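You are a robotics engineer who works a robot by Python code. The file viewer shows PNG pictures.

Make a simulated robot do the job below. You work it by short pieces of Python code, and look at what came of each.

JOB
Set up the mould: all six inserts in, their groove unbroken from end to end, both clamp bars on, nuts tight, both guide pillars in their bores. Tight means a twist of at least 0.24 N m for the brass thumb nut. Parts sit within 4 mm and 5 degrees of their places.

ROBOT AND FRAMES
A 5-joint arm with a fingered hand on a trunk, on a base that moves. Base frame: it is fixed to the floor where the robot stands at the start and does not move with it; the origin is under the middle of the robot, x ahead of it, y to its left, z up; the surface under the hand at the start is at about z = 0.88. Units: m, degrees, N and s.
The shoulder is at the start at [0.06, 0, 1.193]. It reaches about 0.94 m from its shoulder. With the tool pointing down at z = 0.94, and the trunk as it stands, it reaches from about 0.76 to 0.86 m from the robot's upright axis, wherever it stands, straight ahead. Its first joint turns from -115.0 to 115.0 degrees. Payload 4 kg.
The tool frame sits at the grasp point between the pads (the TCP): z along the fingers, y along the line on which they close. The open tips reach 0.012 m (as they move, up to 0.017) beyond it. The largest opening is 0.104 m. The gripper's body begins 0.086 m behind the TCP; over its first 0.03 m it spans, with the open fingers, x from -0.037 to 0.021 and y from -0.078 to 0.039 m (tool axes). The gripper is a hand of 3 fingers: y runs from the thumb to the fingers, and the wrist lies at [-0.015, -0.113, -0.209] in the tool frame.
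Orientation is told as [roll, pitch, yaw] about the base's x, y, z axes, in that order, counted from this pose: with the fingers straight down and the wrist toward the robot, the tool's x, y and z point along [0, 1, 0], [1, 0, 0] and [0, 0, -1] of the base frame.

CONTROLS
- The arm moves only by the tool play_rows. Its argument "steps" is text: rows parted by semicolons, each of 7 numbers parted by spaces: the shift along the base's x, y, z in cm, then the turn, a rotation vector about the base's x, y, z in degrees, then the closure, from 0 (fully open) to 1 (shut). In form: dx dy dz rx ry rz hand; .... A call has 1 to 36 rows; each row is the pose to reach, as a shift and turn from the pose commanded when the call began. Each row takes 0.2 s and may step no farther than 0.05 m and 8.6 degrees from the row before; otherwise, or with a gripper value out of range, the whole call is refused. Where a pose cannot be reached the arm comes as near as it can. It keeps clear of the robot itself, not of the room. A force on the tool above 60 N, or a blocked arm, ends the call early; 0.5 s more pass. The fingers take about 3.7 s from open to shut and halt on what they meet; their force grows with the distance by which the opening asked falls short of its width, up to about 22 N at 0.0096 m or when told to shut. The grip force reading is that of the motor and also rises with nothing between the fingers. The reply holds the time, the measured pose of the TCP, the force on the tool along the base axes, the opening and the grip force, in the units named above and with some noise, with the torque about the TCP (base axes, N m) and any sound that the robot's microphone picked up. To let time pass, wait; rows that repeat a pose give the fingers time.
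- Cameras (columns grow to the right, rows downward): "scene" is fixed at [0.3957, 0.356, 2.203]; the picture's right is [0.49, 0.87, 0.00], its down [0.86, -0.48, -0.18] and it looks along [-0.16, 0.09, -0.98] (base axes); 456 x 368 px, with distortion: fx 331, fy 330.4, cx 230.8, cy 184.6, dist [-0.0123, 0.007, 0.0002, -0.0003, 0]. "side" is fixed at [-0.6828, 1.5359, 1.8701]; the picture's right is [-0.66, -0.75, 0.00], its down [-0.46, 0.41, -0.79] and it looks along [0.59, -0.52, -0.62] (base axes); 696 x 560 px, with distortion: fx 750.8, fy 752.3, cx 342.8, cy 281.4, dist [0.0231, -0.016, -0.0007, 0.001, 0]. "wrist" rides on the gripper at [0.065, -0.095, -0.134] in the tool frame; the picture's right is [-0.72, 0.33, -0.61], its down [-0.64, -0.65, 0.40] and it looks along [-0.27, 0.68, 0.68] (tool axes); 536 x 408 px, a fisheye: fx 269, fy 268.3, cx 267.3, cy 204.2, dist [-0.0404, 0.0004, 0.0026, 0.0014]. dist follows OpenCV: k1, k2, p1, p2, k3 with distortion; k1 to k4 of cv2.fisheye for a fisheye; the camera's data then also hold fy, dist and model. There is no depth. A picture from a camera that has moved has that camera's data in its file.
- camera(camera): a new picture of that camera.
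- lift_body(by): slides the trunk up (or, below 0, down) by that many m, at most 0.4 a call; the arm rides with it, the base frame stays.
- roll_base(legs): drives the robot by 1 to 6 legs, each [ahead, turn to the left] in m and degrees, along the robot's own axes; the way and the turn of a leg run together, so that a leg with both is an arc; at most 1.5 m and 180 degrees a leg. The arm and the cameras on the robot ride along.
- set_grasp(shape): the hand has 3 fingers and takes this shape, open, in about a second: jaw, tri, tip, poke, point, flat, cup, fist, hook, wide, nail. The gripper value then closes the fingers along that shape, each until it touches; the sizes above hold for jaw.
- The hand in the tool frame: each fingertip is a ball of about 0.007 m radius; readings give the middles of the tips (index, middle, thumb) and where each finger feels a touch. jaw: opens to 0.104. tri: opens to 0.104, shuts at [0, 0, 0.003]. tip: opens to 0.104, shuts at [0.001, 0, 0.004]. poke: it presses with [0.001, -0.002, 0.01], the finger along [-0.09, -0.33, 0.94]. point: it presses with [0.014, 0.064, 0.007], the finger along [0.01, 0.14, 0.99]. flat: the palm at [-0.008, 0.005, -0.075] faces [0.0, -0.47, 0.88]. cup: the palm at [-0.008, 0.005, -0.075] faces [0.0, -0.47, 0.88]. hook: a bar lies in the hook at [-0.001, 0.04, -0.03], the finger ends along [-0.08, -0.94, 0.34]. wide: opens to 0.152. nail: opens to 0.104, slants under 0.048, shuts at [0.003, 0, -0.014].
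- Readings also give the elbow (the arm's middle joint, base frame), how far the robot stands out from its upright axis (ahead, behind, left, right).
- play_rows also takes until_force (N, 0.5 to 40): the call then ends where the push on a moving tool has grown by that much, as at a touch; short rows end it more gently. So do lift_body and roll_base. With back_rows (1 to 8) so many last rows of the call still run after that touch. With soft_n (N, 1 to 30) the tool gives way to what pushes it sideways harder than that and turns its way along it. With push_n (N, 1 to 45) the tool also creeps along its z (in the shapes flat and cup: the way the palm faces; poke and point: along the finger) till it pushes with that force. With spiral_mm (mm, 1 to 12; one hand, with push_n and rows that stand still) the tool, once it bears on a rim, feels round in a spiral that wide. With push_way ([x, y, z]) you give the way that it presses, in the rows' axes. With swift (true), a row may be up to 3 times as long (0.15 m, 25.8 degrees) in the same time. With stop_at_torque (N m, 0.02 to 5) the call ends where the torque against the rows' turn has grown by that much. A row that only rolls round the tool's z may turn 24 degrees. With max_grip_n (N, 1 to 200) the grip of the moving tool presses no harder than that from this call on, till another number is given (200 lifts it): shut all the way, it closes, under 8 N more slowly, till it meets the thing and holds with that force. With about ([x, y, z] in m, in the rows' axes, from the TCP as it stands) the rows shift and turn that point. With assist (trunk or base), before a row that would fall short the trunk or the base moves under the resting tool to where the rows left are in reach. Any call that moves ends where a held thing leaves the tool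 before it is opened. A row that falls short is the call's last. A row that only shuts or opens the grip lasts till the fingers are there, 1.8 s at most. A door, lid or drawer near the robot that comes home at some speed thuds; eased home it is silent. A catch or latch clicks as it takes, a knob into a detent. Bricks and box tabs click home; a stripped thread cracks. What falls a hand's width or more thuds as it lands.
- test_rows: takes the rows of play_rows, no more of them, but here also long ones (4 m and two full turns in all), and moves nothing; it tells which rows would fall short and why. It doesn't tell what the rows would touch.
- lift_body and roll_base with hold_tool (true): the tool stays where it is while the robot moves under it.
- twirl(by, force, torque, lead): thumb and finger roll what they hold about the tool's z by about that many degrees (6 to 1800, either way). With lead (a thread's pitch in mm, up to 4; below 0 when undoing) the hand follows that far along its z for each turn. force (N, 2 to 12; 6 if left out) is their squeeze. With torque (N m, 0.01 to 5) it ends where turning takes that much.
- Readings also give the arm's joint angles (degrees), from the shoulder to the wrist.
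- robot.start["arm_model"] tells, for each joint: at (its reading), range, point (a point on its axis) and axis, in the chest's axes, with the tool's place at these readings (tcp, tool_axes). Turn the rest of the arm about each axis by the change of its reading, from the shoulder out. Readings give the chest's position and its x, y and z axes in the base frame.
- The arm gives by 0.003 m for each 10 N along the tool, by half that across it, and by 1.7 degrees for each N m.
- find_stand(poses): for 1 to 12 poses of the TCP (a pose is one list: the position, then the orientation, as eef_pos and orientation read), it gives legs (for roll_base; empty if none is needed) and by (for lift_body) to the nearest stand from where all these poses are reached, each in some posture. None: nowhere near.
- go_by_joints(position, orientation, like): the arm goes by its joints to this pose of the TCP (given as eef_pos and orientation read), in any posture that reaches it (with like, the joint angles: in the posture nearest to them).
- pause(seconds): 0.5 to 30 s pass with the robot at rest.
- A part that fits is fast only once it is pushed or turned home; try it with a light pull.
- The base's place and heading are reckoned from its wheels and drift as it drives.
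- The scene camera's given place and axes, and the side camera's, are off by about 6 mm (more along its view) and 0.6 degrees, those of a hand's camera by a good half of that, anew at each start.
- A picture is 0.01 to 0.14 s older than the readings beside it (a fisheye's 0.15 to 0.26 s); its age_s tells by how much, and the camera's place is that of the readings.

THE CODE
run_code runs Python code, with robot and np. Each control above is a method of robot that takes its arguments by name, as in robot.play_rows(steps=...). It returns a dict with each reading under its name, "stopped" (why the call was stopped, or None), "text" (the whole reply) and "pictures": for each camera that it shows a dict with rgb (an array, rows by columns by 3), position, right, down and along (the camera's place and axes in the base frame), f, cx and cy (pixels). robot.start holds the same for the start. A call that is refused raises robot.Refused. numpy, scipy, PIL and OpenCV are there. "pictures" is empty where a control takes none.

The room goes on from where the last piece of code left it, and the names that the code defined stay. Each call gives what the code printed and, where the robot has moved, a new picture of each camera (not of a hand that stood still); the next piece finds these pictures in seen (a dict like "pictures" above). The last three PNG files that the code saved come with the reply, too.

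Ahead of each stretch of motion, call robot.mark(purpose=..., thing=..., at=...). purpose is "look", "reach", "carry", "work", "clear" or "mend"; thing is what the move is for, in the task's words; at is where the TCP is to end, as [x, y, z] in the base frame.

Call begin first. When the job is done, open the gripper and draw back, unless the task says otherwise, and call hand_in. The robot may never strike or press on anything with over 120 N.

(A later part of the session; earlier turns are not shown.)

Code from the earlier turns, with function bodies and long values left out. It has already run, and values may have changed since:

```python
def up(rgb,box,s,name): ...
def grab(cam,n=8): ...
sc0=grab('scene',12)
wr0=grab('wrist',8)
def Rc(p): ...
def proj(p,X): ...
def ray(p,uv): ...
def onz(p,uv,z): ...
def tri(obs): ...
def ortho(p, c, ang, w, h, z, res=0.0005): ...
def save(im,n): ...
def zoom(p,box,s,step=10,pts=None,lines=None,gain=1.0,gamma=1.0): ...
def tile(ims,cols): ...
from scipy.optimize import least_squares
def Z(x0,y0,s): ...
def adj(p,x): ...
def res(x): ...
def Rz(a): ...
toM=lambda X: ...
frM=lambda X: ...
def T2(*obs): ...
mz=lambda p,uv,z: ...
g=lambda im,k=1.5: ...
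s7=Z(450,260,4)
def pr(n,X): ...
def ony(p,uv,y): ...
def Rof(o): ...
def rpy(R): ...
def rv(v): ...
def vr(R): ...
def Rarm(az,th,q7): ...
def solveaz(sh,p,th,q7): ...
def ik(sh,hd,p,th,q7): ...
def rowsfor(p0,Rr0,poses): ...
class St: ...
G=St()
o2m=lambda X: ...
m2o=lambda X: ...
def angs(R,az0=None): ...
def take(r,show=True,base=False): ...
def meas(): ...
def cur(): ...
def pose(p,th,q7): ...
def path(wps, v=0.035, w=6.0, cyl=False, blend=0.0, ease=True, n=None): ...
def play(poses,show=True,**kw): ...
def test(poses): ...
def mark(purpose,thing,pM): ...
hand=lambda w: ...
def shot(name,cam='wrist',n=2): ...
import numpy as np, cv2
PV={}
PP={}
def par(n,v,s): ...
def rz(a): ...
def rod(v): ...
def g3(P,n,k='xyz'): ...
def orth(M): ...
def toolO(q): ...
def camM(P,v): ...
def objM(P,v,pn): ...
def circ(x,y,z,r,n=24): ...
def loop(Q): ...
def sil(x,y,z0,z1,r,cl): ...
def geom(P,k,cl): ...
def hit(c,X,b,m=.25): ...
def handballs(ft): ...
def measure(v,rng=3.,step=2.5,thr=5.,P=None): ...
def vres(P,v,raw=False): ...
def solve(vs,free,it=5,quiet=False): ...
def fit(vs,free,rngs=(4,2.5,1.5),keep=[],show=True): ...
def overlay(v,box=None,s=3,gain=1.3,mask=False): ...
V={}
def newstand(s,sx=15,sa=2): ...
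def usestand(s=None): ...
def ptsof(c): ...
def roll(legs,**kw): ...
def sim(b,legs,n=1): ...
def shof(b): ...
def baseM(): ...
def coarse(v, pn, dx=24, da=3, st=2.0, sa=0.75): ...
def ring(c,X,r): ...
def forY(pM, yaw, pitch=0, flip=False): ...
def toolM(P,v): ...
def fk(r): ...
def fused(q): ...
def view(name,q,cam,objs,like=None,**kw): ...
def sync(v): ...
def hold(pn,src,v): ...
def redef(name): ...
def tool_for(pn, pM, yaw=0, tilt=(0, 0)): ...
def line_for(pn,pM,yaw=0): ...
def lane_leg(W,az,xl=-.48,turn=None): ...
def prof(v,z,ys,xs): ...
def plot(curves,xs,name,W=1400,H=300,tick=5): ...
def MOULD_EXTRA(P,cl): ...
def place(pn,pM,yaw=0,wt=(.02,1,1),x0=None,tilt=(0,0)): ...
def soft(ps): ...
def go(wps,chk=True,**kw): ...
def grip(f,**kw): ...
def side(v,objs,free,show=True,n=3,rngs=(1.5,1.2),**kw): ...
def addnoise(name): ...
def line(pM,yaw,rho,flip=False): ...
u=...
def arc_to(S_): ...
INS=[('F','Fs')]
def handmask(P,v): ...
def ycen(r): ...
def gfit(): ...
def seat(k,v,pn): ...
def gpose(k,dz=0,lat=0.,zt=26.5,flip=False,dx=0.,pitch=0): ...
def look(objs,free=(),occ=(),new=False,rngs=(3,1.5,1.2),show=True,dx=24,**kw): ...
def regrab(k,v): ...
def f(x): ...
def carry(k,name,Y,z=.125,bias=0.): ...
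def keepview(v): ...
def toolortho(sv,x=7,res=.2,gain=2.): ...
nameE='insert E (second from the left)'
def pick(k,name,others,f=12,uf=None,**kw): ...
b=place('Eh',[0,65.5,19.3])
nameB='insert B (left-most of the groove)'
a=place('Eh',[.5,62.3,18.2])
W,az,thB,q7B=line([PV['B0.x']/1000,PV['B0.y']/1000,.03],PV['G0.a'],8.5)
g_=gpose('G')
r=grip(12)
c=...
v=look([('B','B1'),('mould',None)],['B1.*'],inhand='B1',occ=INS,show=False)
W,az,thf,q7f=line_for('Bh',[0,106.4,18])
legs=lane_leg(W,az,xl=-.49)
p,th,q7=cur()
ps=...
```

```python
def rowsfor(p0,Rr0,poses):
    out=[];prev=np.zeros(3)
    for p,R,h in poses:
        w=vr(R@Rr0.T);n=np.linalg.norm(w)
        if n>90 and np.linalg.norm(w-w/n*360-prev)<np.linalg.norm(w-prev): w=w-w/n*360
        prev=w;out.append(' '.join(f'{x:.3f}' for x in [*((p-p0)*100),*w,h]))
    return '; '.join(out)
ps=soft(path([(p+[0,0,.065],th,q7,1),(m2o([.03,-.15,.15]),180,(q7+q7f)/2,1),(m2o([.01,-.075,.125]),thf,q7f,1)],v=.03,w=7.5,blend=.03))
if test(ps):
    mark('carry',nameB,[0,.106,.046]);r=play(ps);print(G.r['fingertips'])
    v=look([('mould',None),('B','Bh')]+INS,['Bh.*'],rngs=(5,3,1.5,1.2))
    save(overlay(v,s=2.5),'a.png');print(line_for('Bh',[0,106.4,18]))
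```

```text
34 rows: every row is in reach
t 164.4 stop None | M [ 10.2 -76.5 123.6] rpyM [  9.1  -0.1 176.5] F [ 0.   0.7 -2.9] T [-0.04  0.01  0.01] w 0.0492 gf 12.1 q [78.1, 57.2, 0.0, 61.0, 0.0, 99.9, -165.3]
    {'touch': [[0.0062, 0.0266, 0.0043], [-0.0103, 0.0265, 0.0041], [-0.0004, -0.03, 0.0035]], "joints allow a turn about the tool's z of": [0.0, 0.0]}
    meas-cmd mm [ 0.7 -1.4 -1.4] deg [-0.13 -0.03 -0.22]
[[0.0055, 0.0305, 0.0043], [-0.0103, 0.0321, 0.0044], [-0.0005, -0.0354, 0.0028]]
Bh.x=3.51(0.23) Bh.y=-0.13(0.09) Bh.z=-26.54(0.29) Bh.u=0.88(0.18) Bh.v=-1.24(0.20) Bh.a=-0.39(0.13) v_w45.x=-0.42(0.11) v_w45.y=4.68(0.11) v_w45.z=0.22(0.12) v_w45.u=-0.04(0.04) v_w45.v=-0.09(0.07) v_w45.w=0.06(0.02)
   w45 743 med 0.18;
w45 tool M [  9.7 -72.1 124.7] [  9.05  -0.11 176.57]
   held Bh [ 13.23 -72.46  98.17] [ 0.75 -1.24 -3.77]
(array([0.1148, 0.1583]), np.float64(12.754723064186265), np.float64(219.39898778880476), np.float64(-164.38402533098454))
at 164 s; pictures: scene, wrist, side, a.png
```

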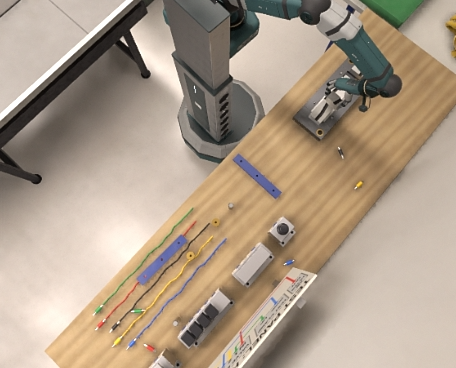

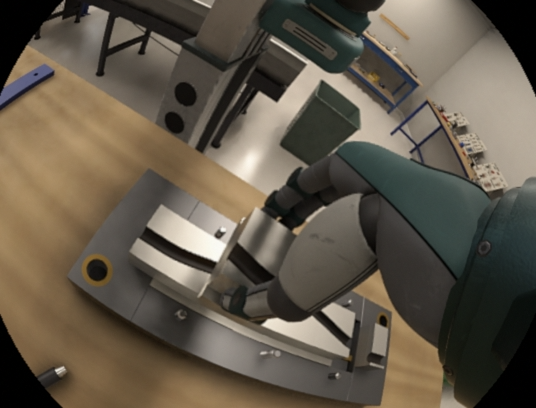

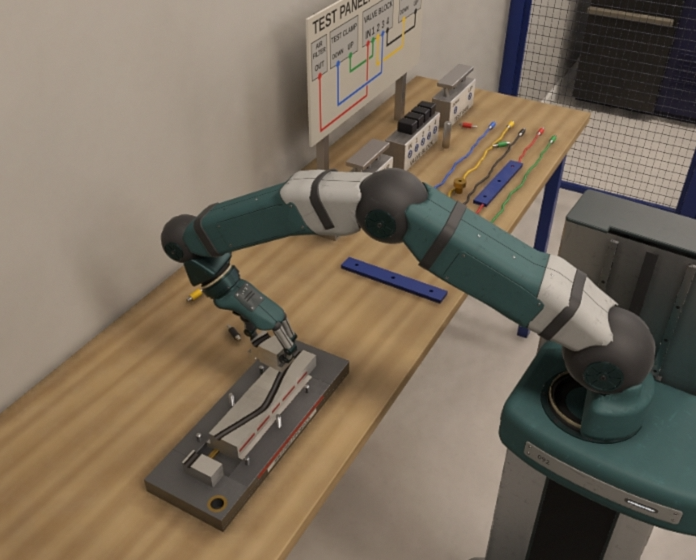

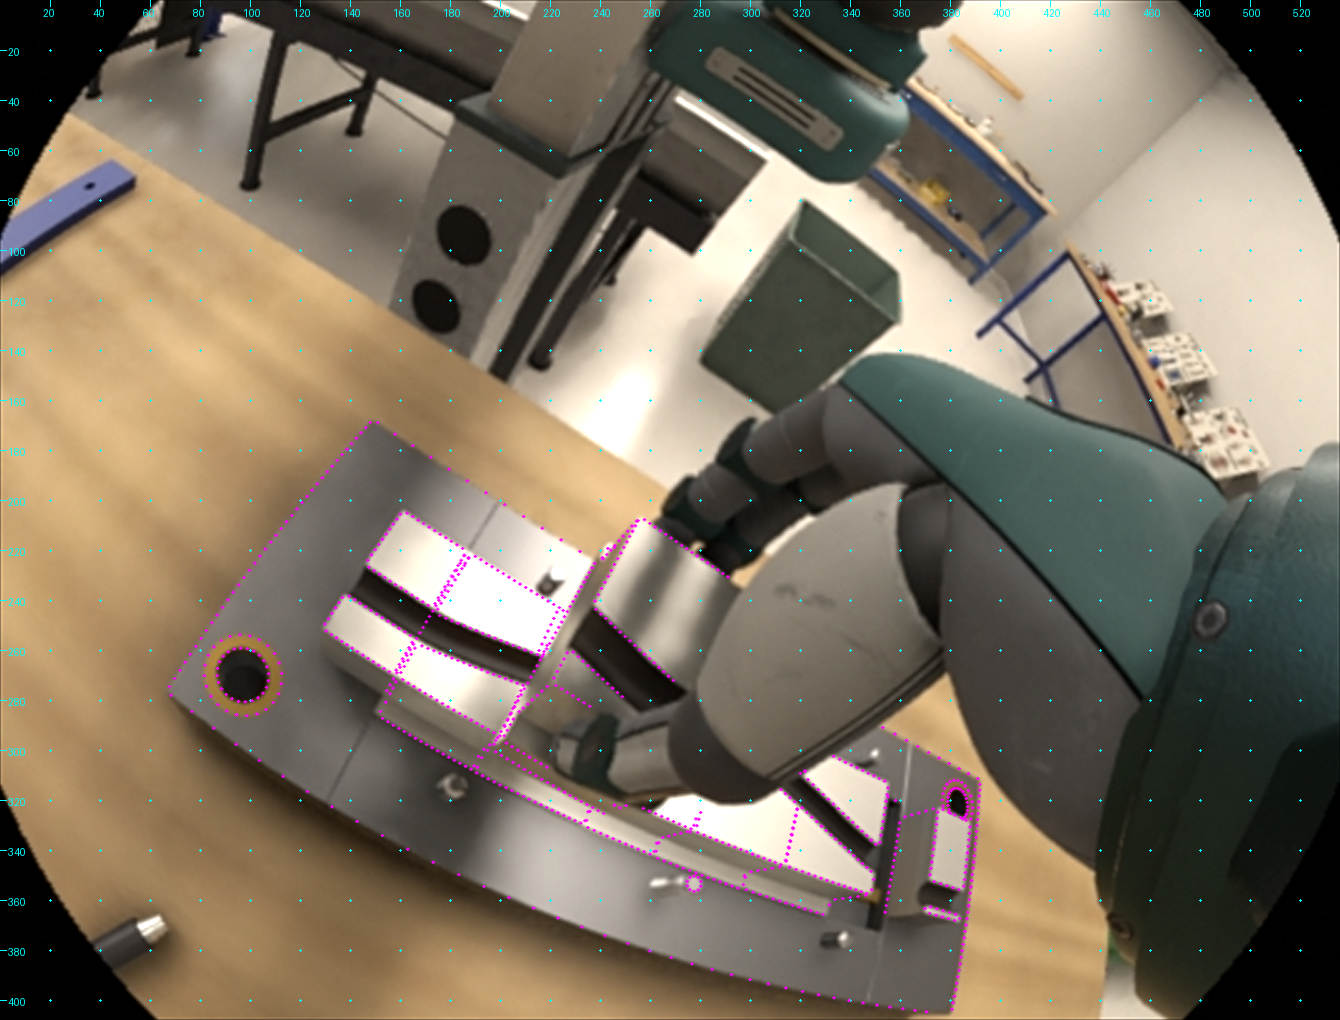

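```python
par('Bh.x',1.7,.25);par('Bh.z',-28.1,.25);PP['Bh.v']=(0,.5)
sv=side(v,[('B','Bh'),('mould',None)],['Bh.*'],occ=INS,rngs=(2,1.5,1.2))
save(tile([overlay(v,(170,180,330,340),5,gain=1.6),overlay(sv,(225,310,325,410),8,gain=1.6)],2),'a.png')
W,az,thf,q7f=line_for('Bh',[0,106.4,18]);legs=lane_leg(W,az,xl=-.49);legs[0][0]*=1.01;print(az,legs,sim(baseM(),legs));keepview(v)
r=roll(legs);print(G.r['fingertips'])
v=look([('mould',None),('B','Bh')]+INS,['Bh.*'],new=True,dx=16);print(baseM(),o2m(G.sh))
sv=side(v,[('B','Bh'),('mould',None)],['Bh.*'],occ=INS)
print(place('Bh',[0,106.4,18]),G.err)
save(tile([overlay(v,(150,160,350,360),4,gain=1.3),overlay(sv,(150,380,270,500),7,gain=1.6)],2),'b.png')
```

```text
Bh.x=1.63(0.14) Bh.y=0.11(0.08) Bh.z=-28.34(0.14) Bh.u=0.63(0.17) Bh.v=-0.26(0.18) Bh.a=0.04(0.14) v_w45.x=-0.43(0.10) v_w45.y=4.68(0.10) v_w45.z=0.19(0.12) v_w45.u=-0.03(0.04) v_w45.v=-0.09(0.07) v_w45.w=0.07(0.02)
   w45 730 med 0.18;   sdw45 336 med 0.17;
   held (with side) Bh [ 11.36 -72.11  96.34] [ 0.53 -0.25 -3.34]
12.287443653538674 [array([0.1511, 3.6426])] [[-0.5011 -0.036  89.9169]]
t 166.0 stop None | M [  7.9 104.4 125.5] rpyM [   9.2    0.  -180. ] F [-0.7  0.5 -2.5] T [-0.02  0.04 -0.03] w 0.0492 gf 11.6 q [78.1, 57.2, 0.0, 61.0, 0.0, 99.8, -165.3]
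    {'touch': [[0.0054, 0.0259, 0.0039], [-0.0099, 0.0264, 0.0042], [0.001, -0.0299, 0.0033]]}
    base M [-0.503 -0.038 89.821] shoulder M [-0.503  0.022  0.312]
[[0.0055, 0.0305, 0.0043], [-0.0094, 0.0305, 0.0036], [-0.0005, -0.0354, 0.0028]]
coarse sw46 [0.51 0.   6.   0.  ]
Bh.x=1.76(0.15) Bh.y=0.01(0.08) Bh.z=-28.21(0.17) Bh.u=0.66(0.18) Bh.v=-0.29(0.17) Bh.a=-0.02(0.15) sw46.x=7.97(0.91) sw46.y=109.04(0.91) sw46.a=-19.04(0.13) sw46.z=0.01(0.29) v_w46.x=0.00(0.90) v_w46.y=0.02(0.90) v_w46.z=0.06(0.32) v_w46.u=0.13(0.05) v_w46.v=0.05(0.07) v_w46.w=0.00(0.13)
   w46 719 med 0.19;
w46 tool M [  7.1 108.6 125.3] [   8.96   -0.15 -179.83]
   held Bh [  8.82 108.65  97.05] [ 0.66 -0.24  0.2 ]
[-0.5024 -0.0345 89.9575] [-0.5023  0.0255  0.3115]
Bh.x=1.65(0.13) Bh.y=0.03(0.08) Bh.z=-28.39(0.15) Bh.u=0.58(0.18) Bh.v=-0.29(0.17) Bh.a=-0.02(0.14) v_w46.x=-0.10(0.11) v_w46.y=0.24(0.12) v_w46.z=-0.23(0.15) v_w46.u=0.04(0.04) v_w46.v=0.04(0.07) v_w46.w=0.02(0.02)
   w46 720 med 0.19;   sdw46 383 med 0.17;
   held (with side) Bh [  8.62 108.86  96.58] [ 0.51 -0.24  0.22]
(array([0.0462, 1.1731, 0.9275]), np.float64(218.34321977982378), np.float64(-165.02469884569115)) [ 0.3227  0.     -0.0001]
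at 166 s; pictures: scene, wrist, side, a.png, b.png
```

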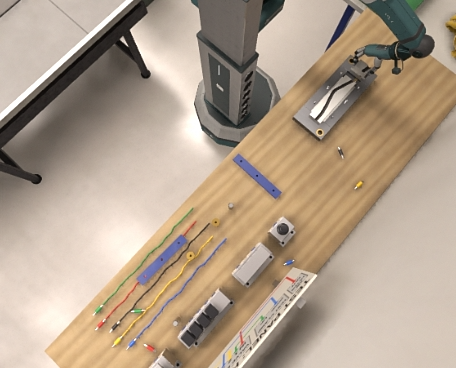

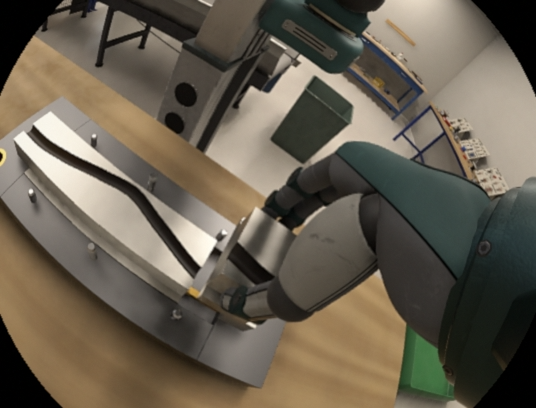

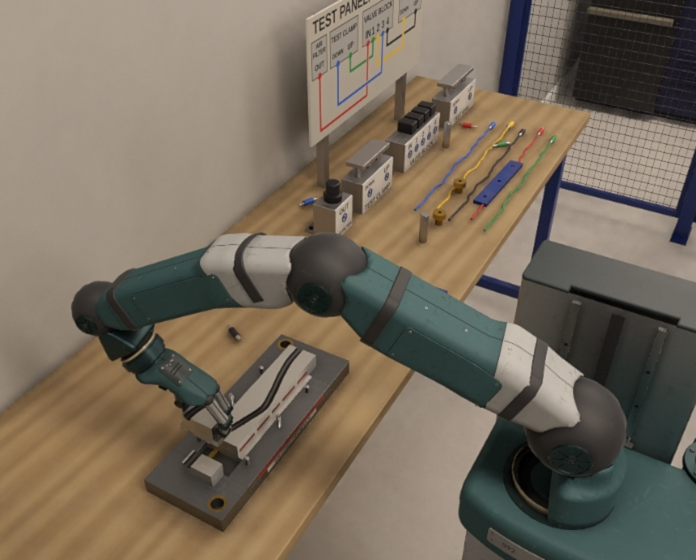

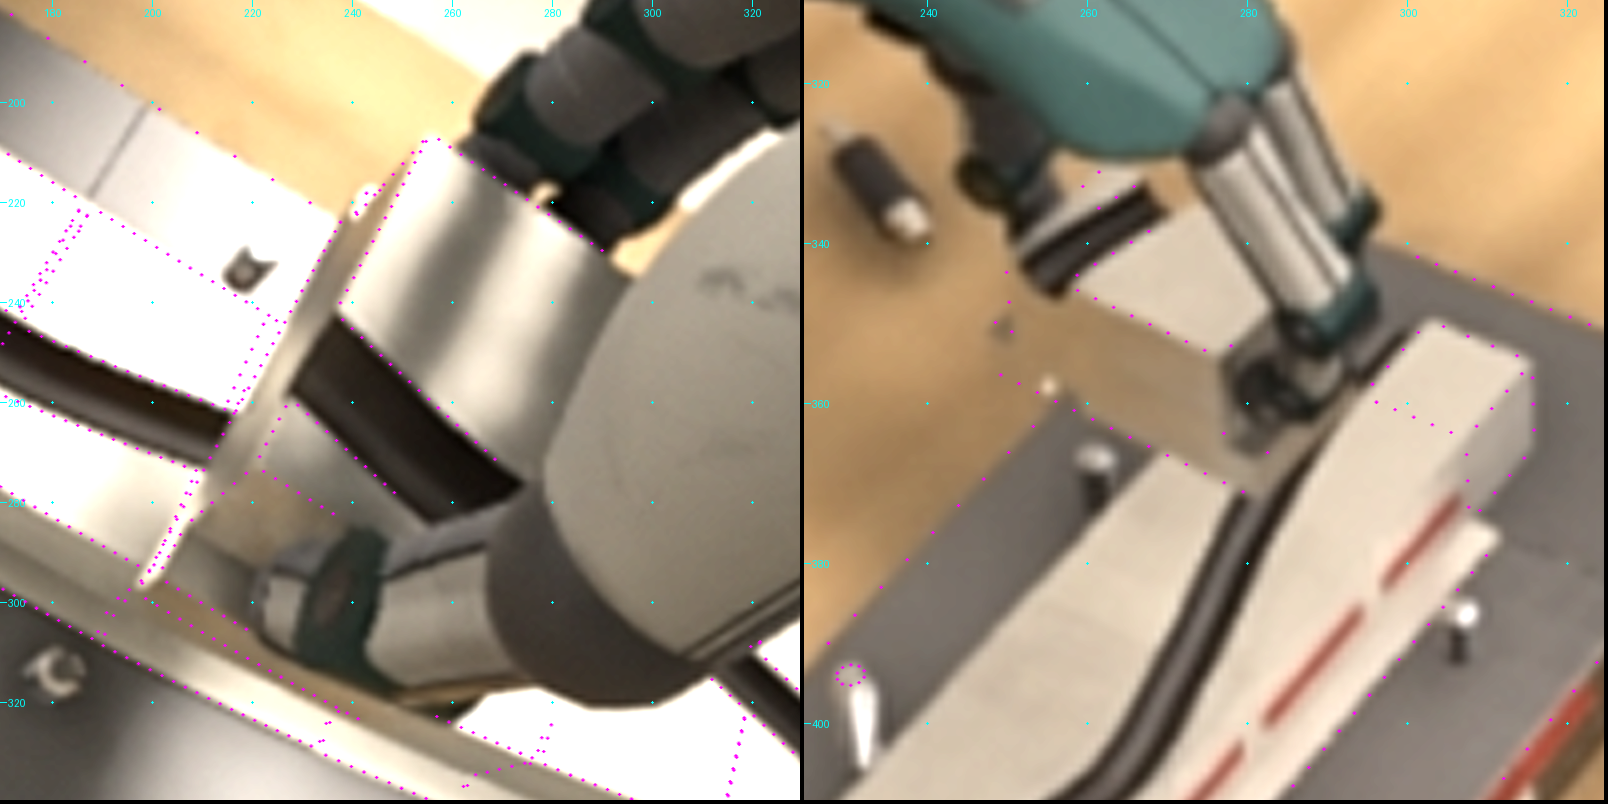

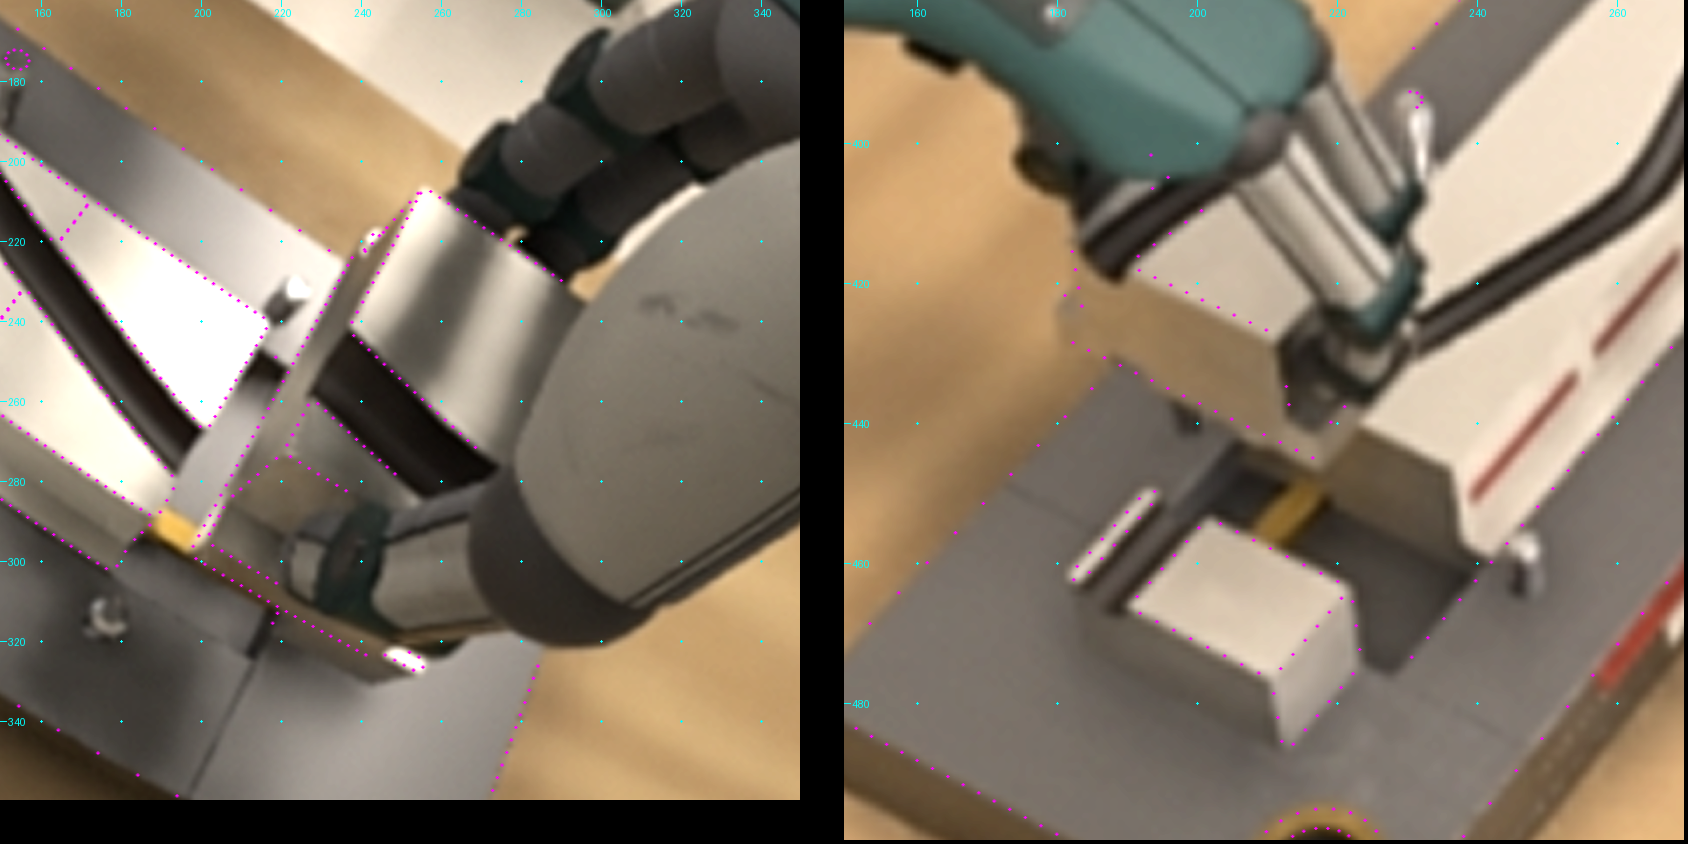

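```python
keepview(v)
a=place('Bh',[0,106.4,72]);b=place('Bh',[0,106.4,58.5])
r=go([(*a,1),(*b,1)],v=.009,blend=.008);print(G.r['fingertips'])
v=look([('mould',None),('B','Bh')]+INS,['Bh.*','Es.*'],show=False)
sv=side(v,[('B','Bh'),('mould',None)],['Bh.*'],occ=INS,show=False);print(g3(PV,'Es','xyzuva'))
save(tile([overlay(v,(150,160,350,360),4,gain=1.1),overlay(sv,(150,380,270,500),7,gain=1.6)],2),'b.png')
```

```text
t 168.6 stop None | M [ -3.6 105.7  88.2] rpyM [   9.3   -0.6 -179.9] F [-0.3 -0.3 -1. ] T [-0.01 -0.01 -0.02] w 0.0492 gf 11.8 q [78.0, 59.2, 0.0, 64.0, 0.0, 95.3, -165.0]
    {'touch': [[0.0056, 0.0256, 0.0043], [-0.0106, 0.0263, 0.0036], [0.0004, -0.0304, 0.0033]], "joints allow a turn about the tool's z of": [0.0, 0.0]}
    meas-cmd mm [-1.8 -1.4  1.3] deg [-0.14  0.18  0.09]
[[0.0055, 0.0305, 0.0043], [-0.0094, 0.0305, 0.0036], [-0.0005, -0.0354, 0.0028]]
w47 tool M [ -1.2 107.3  86.9] [   8.99   -0.33 -179.9 ]
   held Bh [  0.61 107.02  58.82] [ 0.11 -0.24  0.36]
   held (with side) Bh [  0.44 107.1   58.45] [-0.07 -0.29  0.39]
[-0.6557 62.2346 17.4911  0.552   0.589  -0.0931]
at 169 s; pictures: scene, wrist, side, b.png
```

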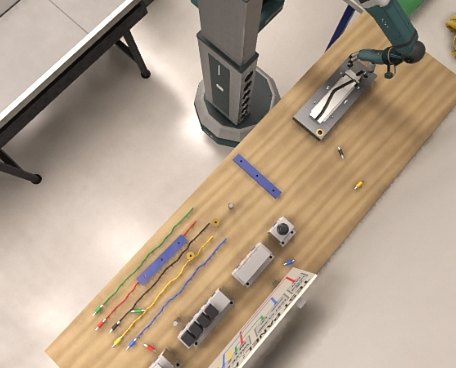

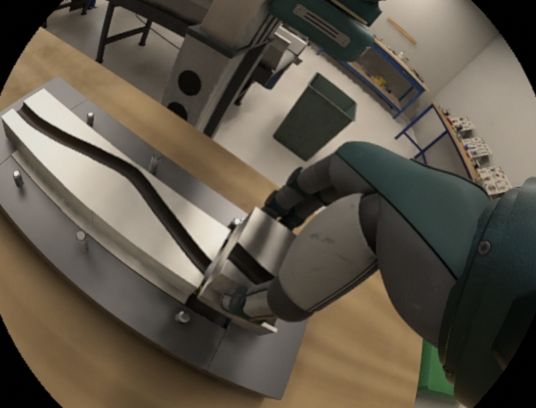

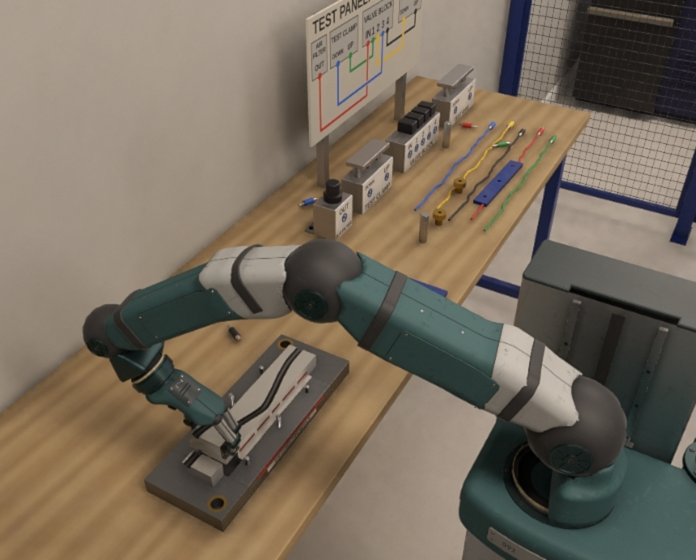

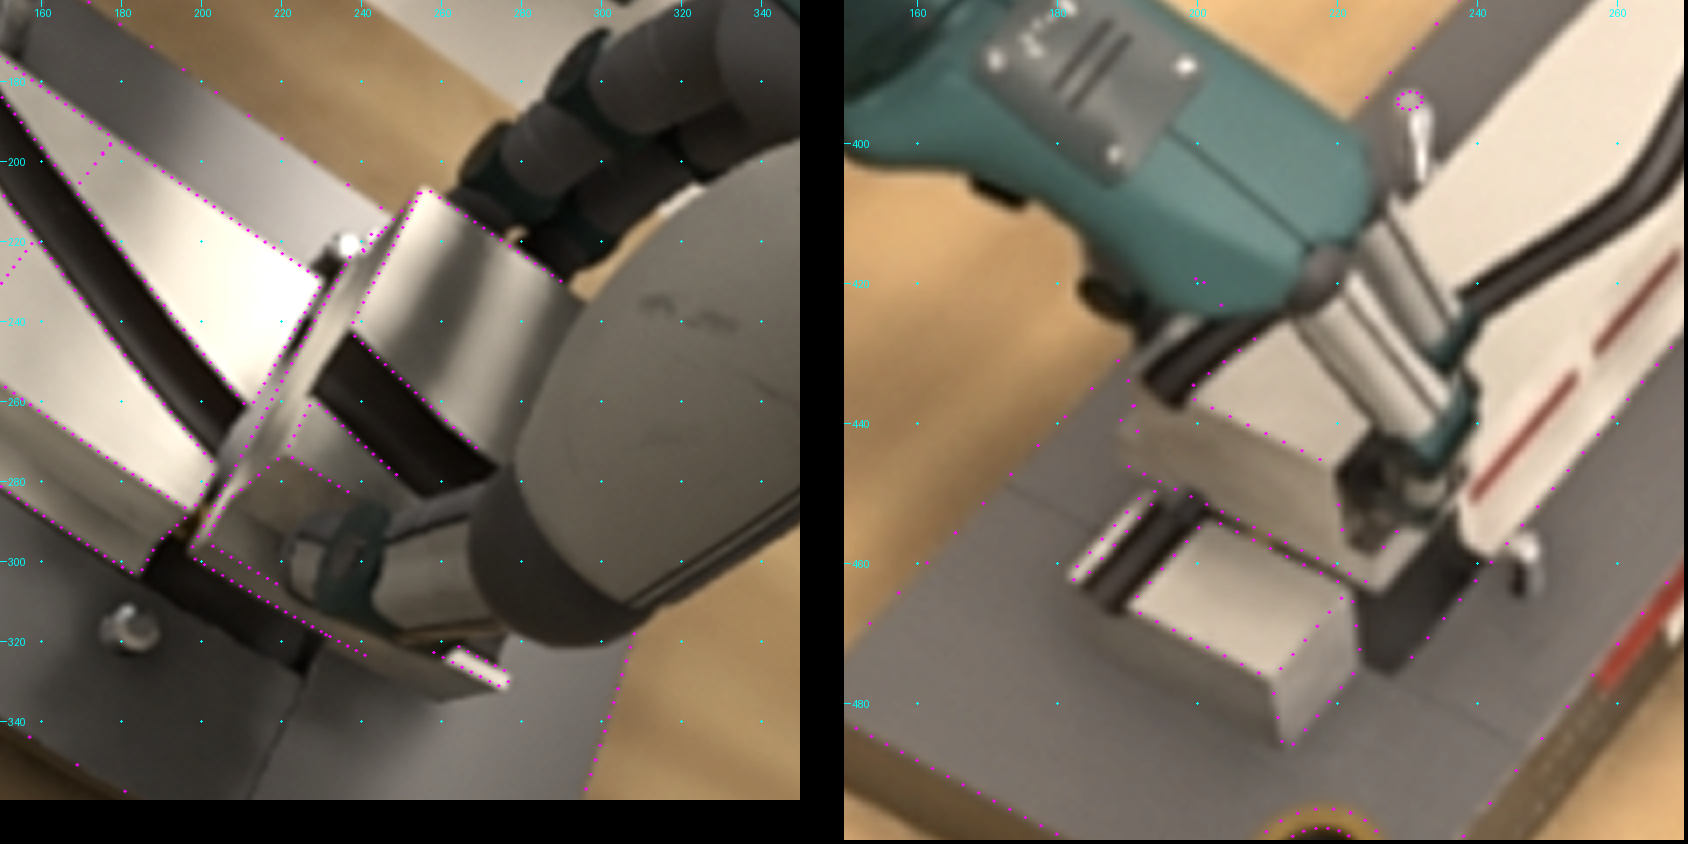

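```python
keepview(v)
a=place('Bh',[0,106.2,56.5]);b=place('Bh',[0,106.3,18])
r=go([(*a,1),(*b,1)],v=.003,blend=.001,chk=False,until_force=4);print(G.r['fingertips'])
v=look([('mould',None),('B','Bh')]+INS,['Bh.*'],show=False)
sv=side(v,[('B','Bh'),('mould',None)],['Bh.*'],occ=INS,show=False)
save(tile([overlay(v,(150,160,350,360),4,gain=1.1),overlay(sv,(150,380,270,500),7,gain=1.6)],2),'b.png')
```

```text
t 172.2 stop None | M [ -2.6 106.6  46.5] rpyM [  9.7  -0.9 179.7] F [-0.3  0.4 -0.9] T [0.01 0.01 0.  ] w 0.0489 gf 12.0 q [77.9, 63.9, 0.0, 62.0, 0.0, 93.0, -164.5]
    {'touch': [[0.0056, 0.0259, 0.0044], [-0.0101, 0.0259, 0.0034], [0.0009, -0.0305, 0.0023]], "joints allow a turn about the tool's z of": [0.0, 0.0]}
    meas-cmd mm [-0.9 -0.6  0.2] deg [-0.19  0.25 -0.05]
[[0.0055, 0.0305, 0.0043], [-0.0094, 0.0305, 0.0036], [-0.0005, -0.0354, 0.0028]]
w48 tool M [ -1.4 107.8  47.5] [  9.7   -1.02 179.6 ]
   held Bh [ -0.09 106.52  19.25] [-0.95  0.71 -0.01]
   held (with side) Bh [ -0.18 106.48  19.14] [-1.04  0.72  0.02]
at 172 s; pictures: scene, wrist, side, b.png
```

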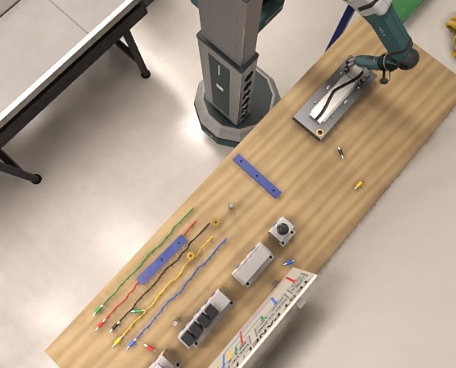

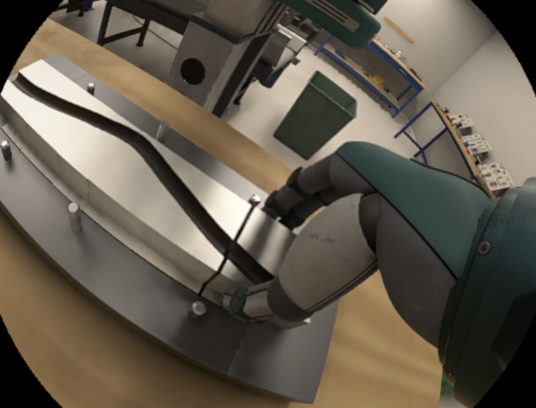

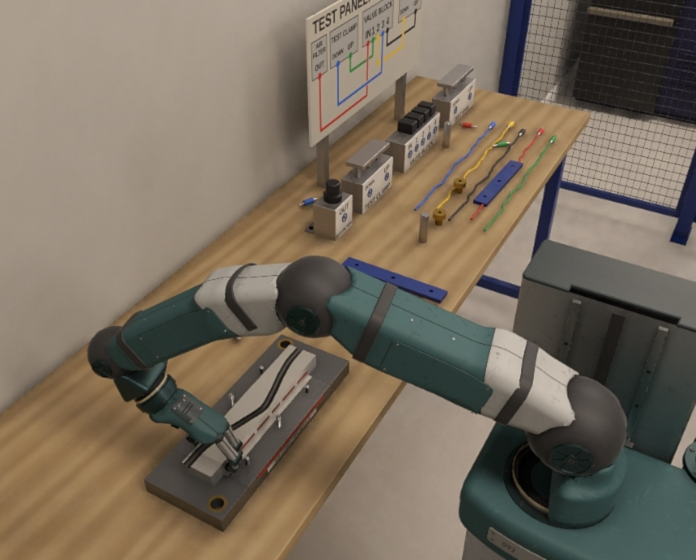

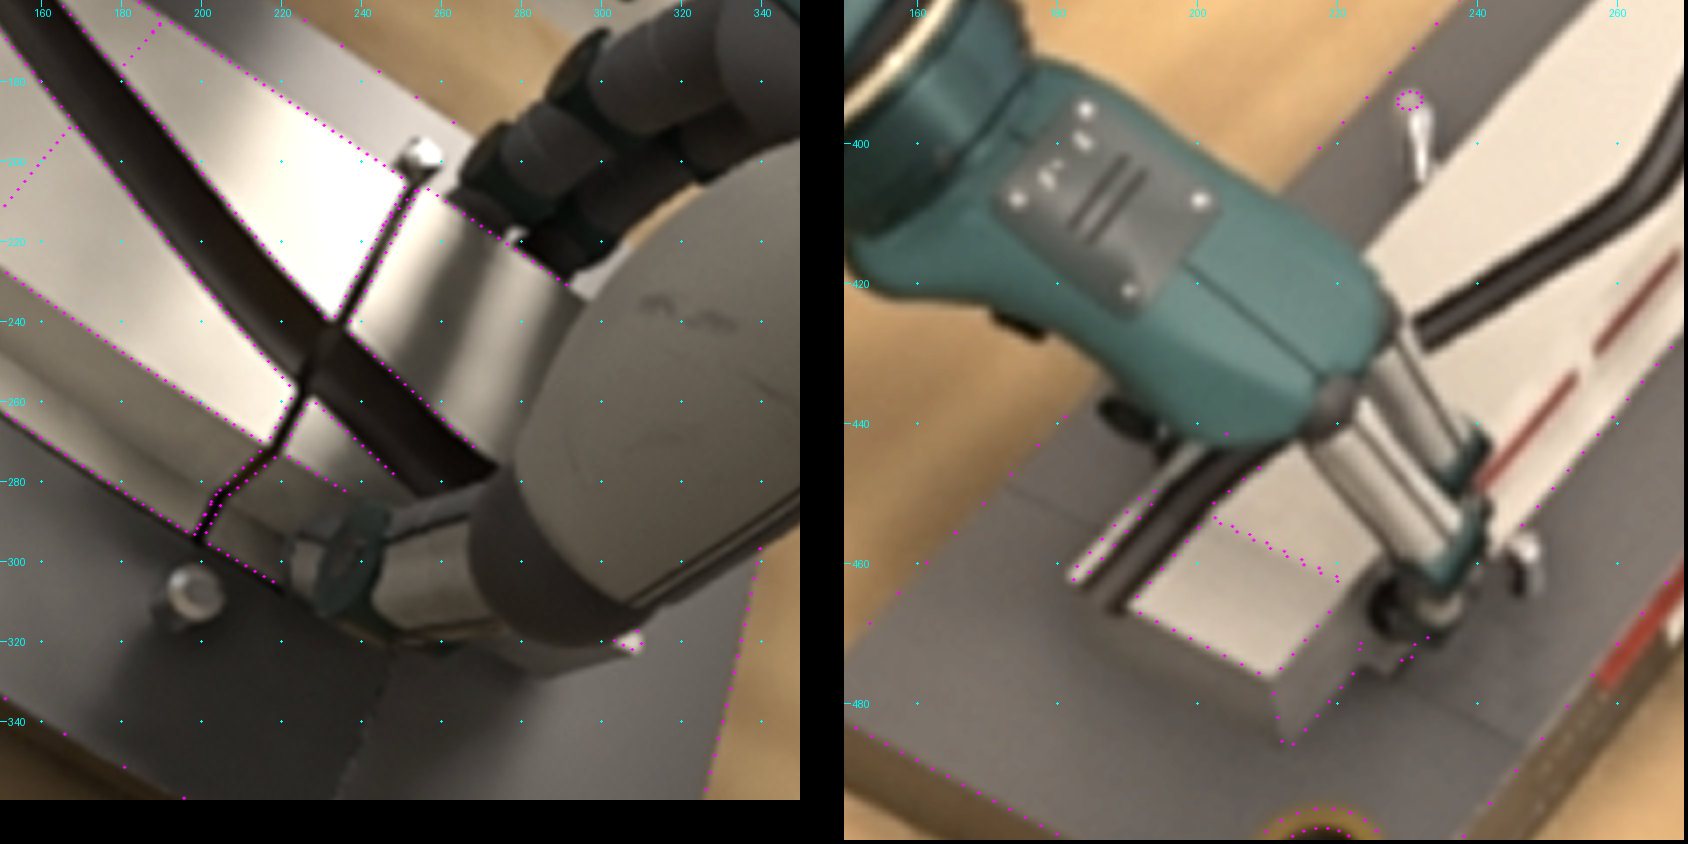

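```python
a=place('Bh',[0,106,17.8]);seat('B',v,'Bh');INS.append(('B','Bs'));keepview(v)
ps=path([(*a,1)],n=2,ease=False);mark('clear',nameB,[-.02,.1,.14])
r=play(ps+[(*ps[-1][:2],hand(.061))]);print(G.r['fingertips'])
W,az,th1,q71=line([PV['bar1.x']/1000,PV['bar1.y']/1000,.011],PV['bar1.a']-180,7.5);print(W,az,th1,q71)
p,th,q7=cur();pe=np.r_[o2m(G.sh)[:2]+.52*u(13),.13]
r=go([(p+[0,0,.05],th,q7,G.h),(m2o([0,.12,.135]),180,(q7+q71)/2,hand(.055)),(m2o(pe),th1,q71,hand(.05))],v=.025,w=8,blend=.02)
v=look([('mould',None)]+INS,['Bs.*'],rngs=(5,3,1.5,1.2));sv=side(v,[('mould',None)]+INS,['Bs.*'],show=False);keepview(v)
c=camM(PV,V['w19']);print('table left end',onz(c,[[292,11],[322,85]],0))
c=camM(PV,V['w46']);print(onz(c,[[395,400],[403,330]],0))
c=camM(PV,V['w0']);print('feet',onz(c,[[94,110],[111,128]],-881))
c=camM(PV,V['sd0']);print('right leg',onz(c,[s7(307,310),s7(270,303)],-881),'right end',onz(c,[[590,112]],0))
cs=camM(PV,V['sc0']);c=camM(PV,V['w0'])
L=lambda c,x,y:proj(c,np.array([[x,y,z] for z in np.linspace(-881,-30,10)]))
save(tile([zoom(wr0,(70,0,170,150),5,lines=[L(c,-150,420),L(c,-110,420)]),zoom(sc0,(300,0,400,100),7,lines=[L(cs,-150,420)])],2),'a.png')
save(zoom(sv['pic'],(135,320,365,540),5,step=0,gain=1.5),'b.png')
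```

```text
t 173.7 stop None | M [ -1.9 105.8  44.7] rpyM [  9.5  -0.3 179.5] F [-0.8 -0.1  0.4] T [-0.   -0.03  0.  ] w 0.0626 gf 0.0 q [78.0, 63.6, 0.0, 62.8, 0.0, 91.9, -164.4]
    {"joints allow a turn about the tool's z of": [0.0, 0.0]}
    meas-cmd mm [ 0.2 -1.6 -1.4] deg [ 0.21  0.07 -0.13]
[[0.0064, 0.0383, 0.004], [-0.0107, 0.0384, 0.0036], [-0.0004, -0.0388, 0.004]]
[-0.0614 -0.368 ] -81.34865677619347 142.3543321184118 12.339583473912745
t 180.0 stop None | M [  4.1 139.8 129.5] rpyM [7.4 0.5 0.6] F [ 0.1 -0.1  0.3] T [ 0.    0.01 -0.03] w 0.0504 gf 0.3 q [79.6, 23.7, 0.0, 122.0, 0.0, -2.9, 12.3]
    {"joints allow a turn about the tool's z of": [0.0, 0.0]}
    meas-cmd mm [-0.5 -2.  -0.5] deg [-0.26  0.44 -0.14]
Bs.x=0.07(0.32) Bs.y=104.79(0.57) Bs.z=17.73(0.85) Bs.u=-0.22(0.73) Bs.v=0.26(0.62) Bs.a=-0.70(0.57) v_w49.x=0.15(0.14) v_w49.y=-0.65(0.08) v_w49.z=-0.48(0.18) v_w49.u=-0.00(0.04) v_w49.v=0.01(0.08) v_w49.w=0.08(0.02)
   w49 672 med 0.19;
w49 tool M [  4.7 139.5 128.9] [7.41 0.44 0.63]
table left end [[-164.0483  464.032     0.    ]
 [  24.1398  479.7101    0.    ]]
[[ 35.2607 454.5627   0.    ]
 [-95.5927 446.5348   0.    ]]
feet [[-243.8193  525.1814 -881.    ]
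 [-102.7229  395.7957 -881.    ]]
right leg [[ -126.8066 -1457.6576  -881.    ]
 [  -93.9115 -1450.0658  -881.    ]] right end [[ -167.5821 -1514.1332     0.    ]]
at 180 s; pictures: scene, wrist, side, a.png, b.png
```

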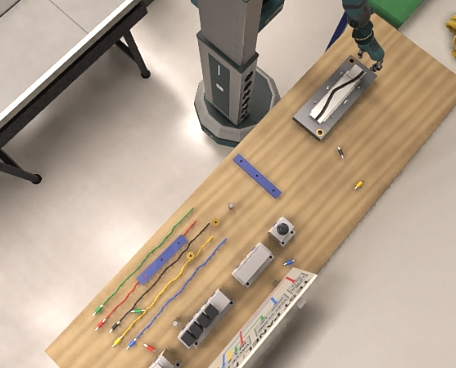

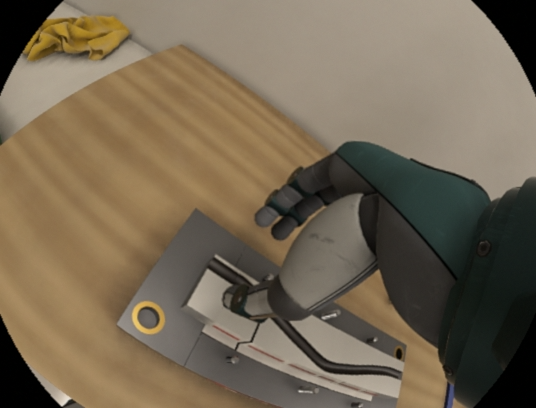

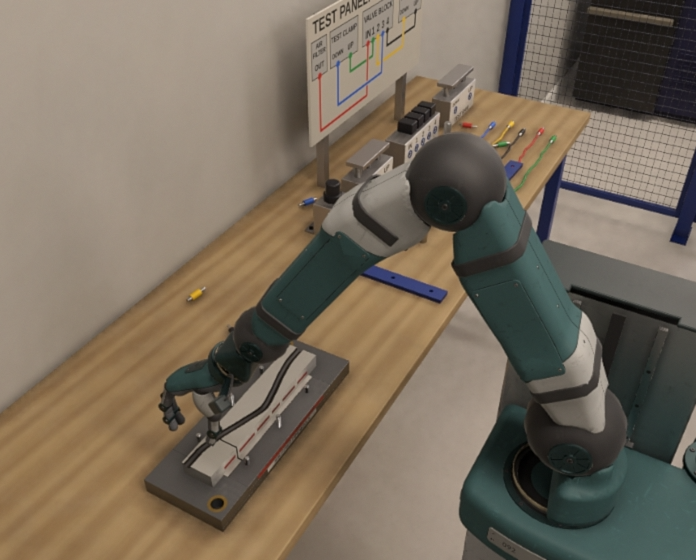

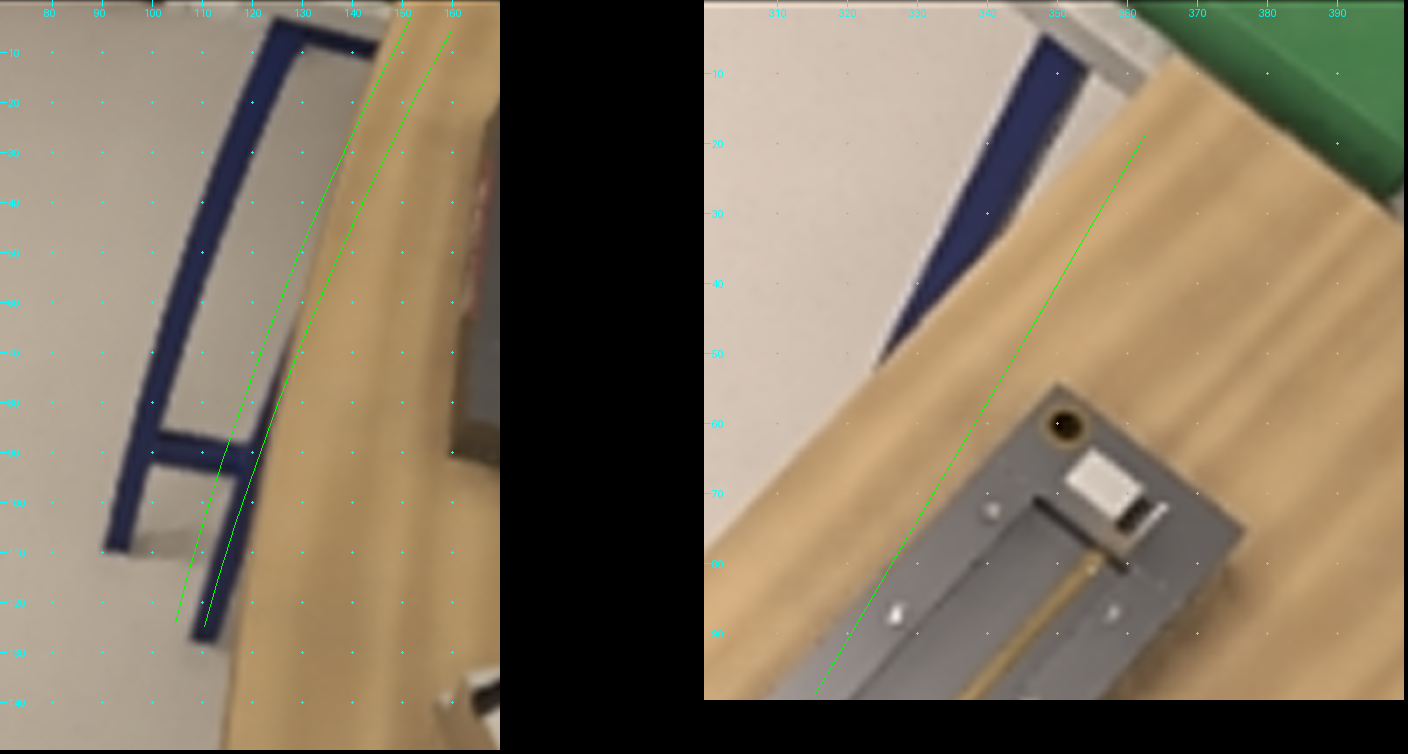

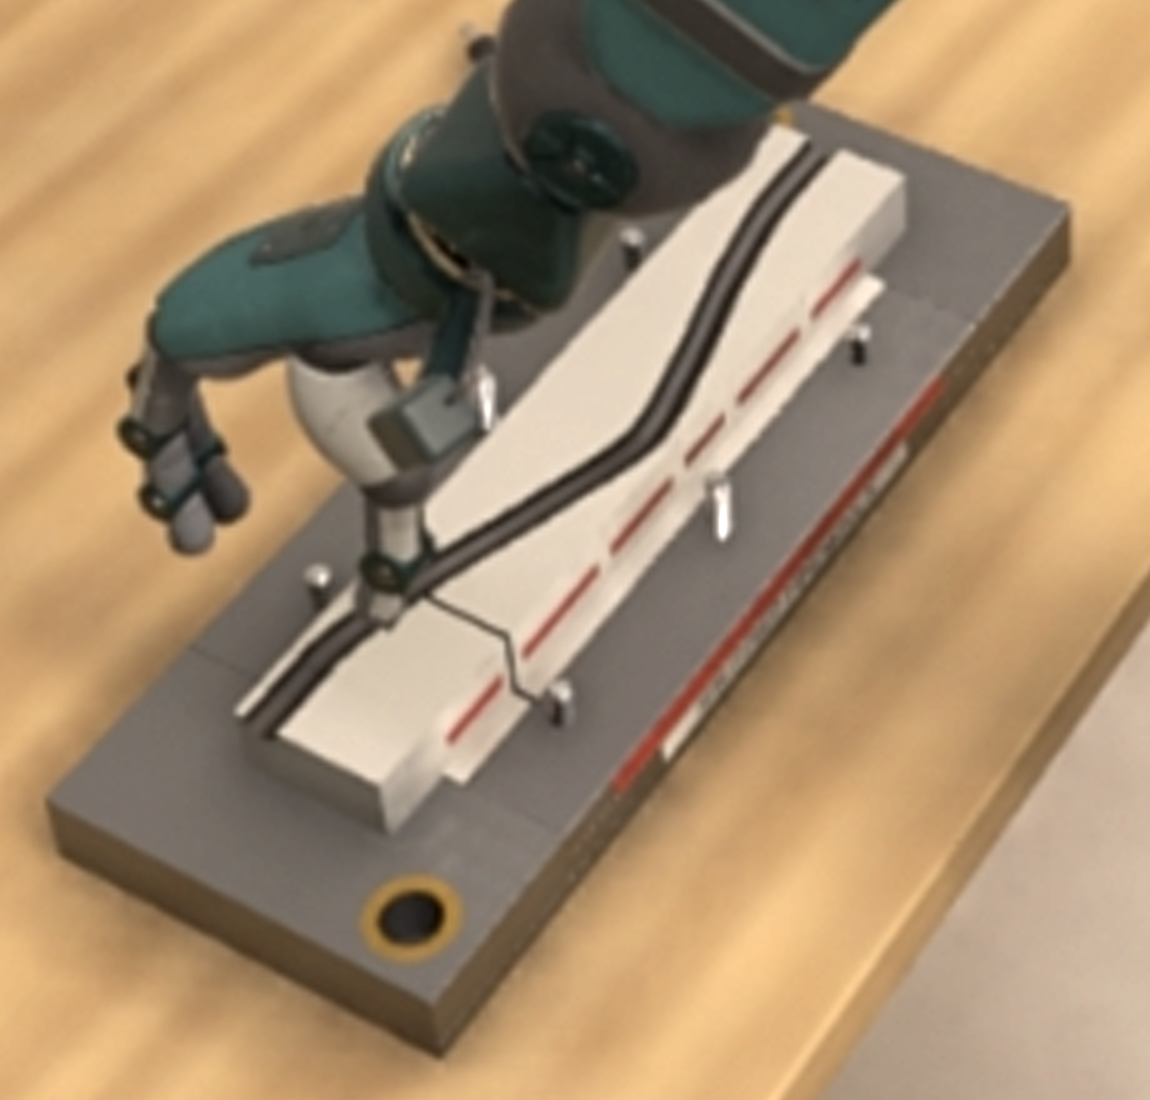

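```python
b=baseM()
def f(x):
    e=sim(b,[[x[0],x[1]],[x[2],0]])[-1];return [(e[0]+.197)*1000,(e[1]-.052)*1000,e[2]]
x=least_squares(f,[.13,-90,.2]).x;legs=[[x[0],x[1]],[x[2],0]];print(legs)
mark('reach','rear clamp bar',[-.021,-.482,.011]);r=roll(legs)
STATIC=[('mould',None),('pillar','pil1'),('nut','nut1'),('nut','nut2'),('bar','bar2')]
v=look([('bar','bar1')]+STATIC,new=True,dx=24,da=4.5,occ=INS);print(baseM(),o2m(G.sh));keepview(v)
g_=forY([PV['bar1.x']/1000,PV['bar1.y']/1000,.011],PV['bar1.a']-180);print(g_,rpy(rz(G.a)@pose(*g_)[1]))
save(overlay(v,s=2),'a.png')
```

```text
[[np.float64(0.13793235111049626), np.float64(-89.93754245856077)], [np.float64(0.21667359911437462), 0]]
t 186.1 stop None | M [ -32.5 -466.5  128.6] rpyM [  7.3   0.4 -90.9] F [-0.2 -0.6  0. ] T [-0.04 -0.04  0.02] w 0.05 gf 0.1 q [79.6, 23.7, 0.0, 122.0, 0.0, -2.9, 12.2]
    base M [-0.194  0.044 -1.606] shoulder M [-0.134  0.042  0.311]
coarse sw50 [0.49 4.   2.   0.  ]
sw50.x=-28.32(0.93) sw50.y=-463.02(0.90) sw50.a=-18.94(0.13) sw50.z=0.04(0.29) v_w50.x=0.01(0.90) v_w50.y=0.01(0.90) v_w50.z=0.32(0.37) v_w50.u=0.05(0.04) v_w50.v=0.05(0.08) v_w50.w=0.00(0.13)
   w50 298 med 0.16;
w50 tool M [ -27.9 -463.9  128.9] [  7.31   0.46 -90.83]
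[-0.1903  0.0467 -1.5043] [-0.1303  0.0452  0.3111]
(array([0.2166, 0.6054, 0.8921]), np.float64(142.27347552622345), np.float64(13.08058111003759)) [  7.9602   0.     -91.1756]
at 186 s; pictures: scene, wrist, side, a.png
```

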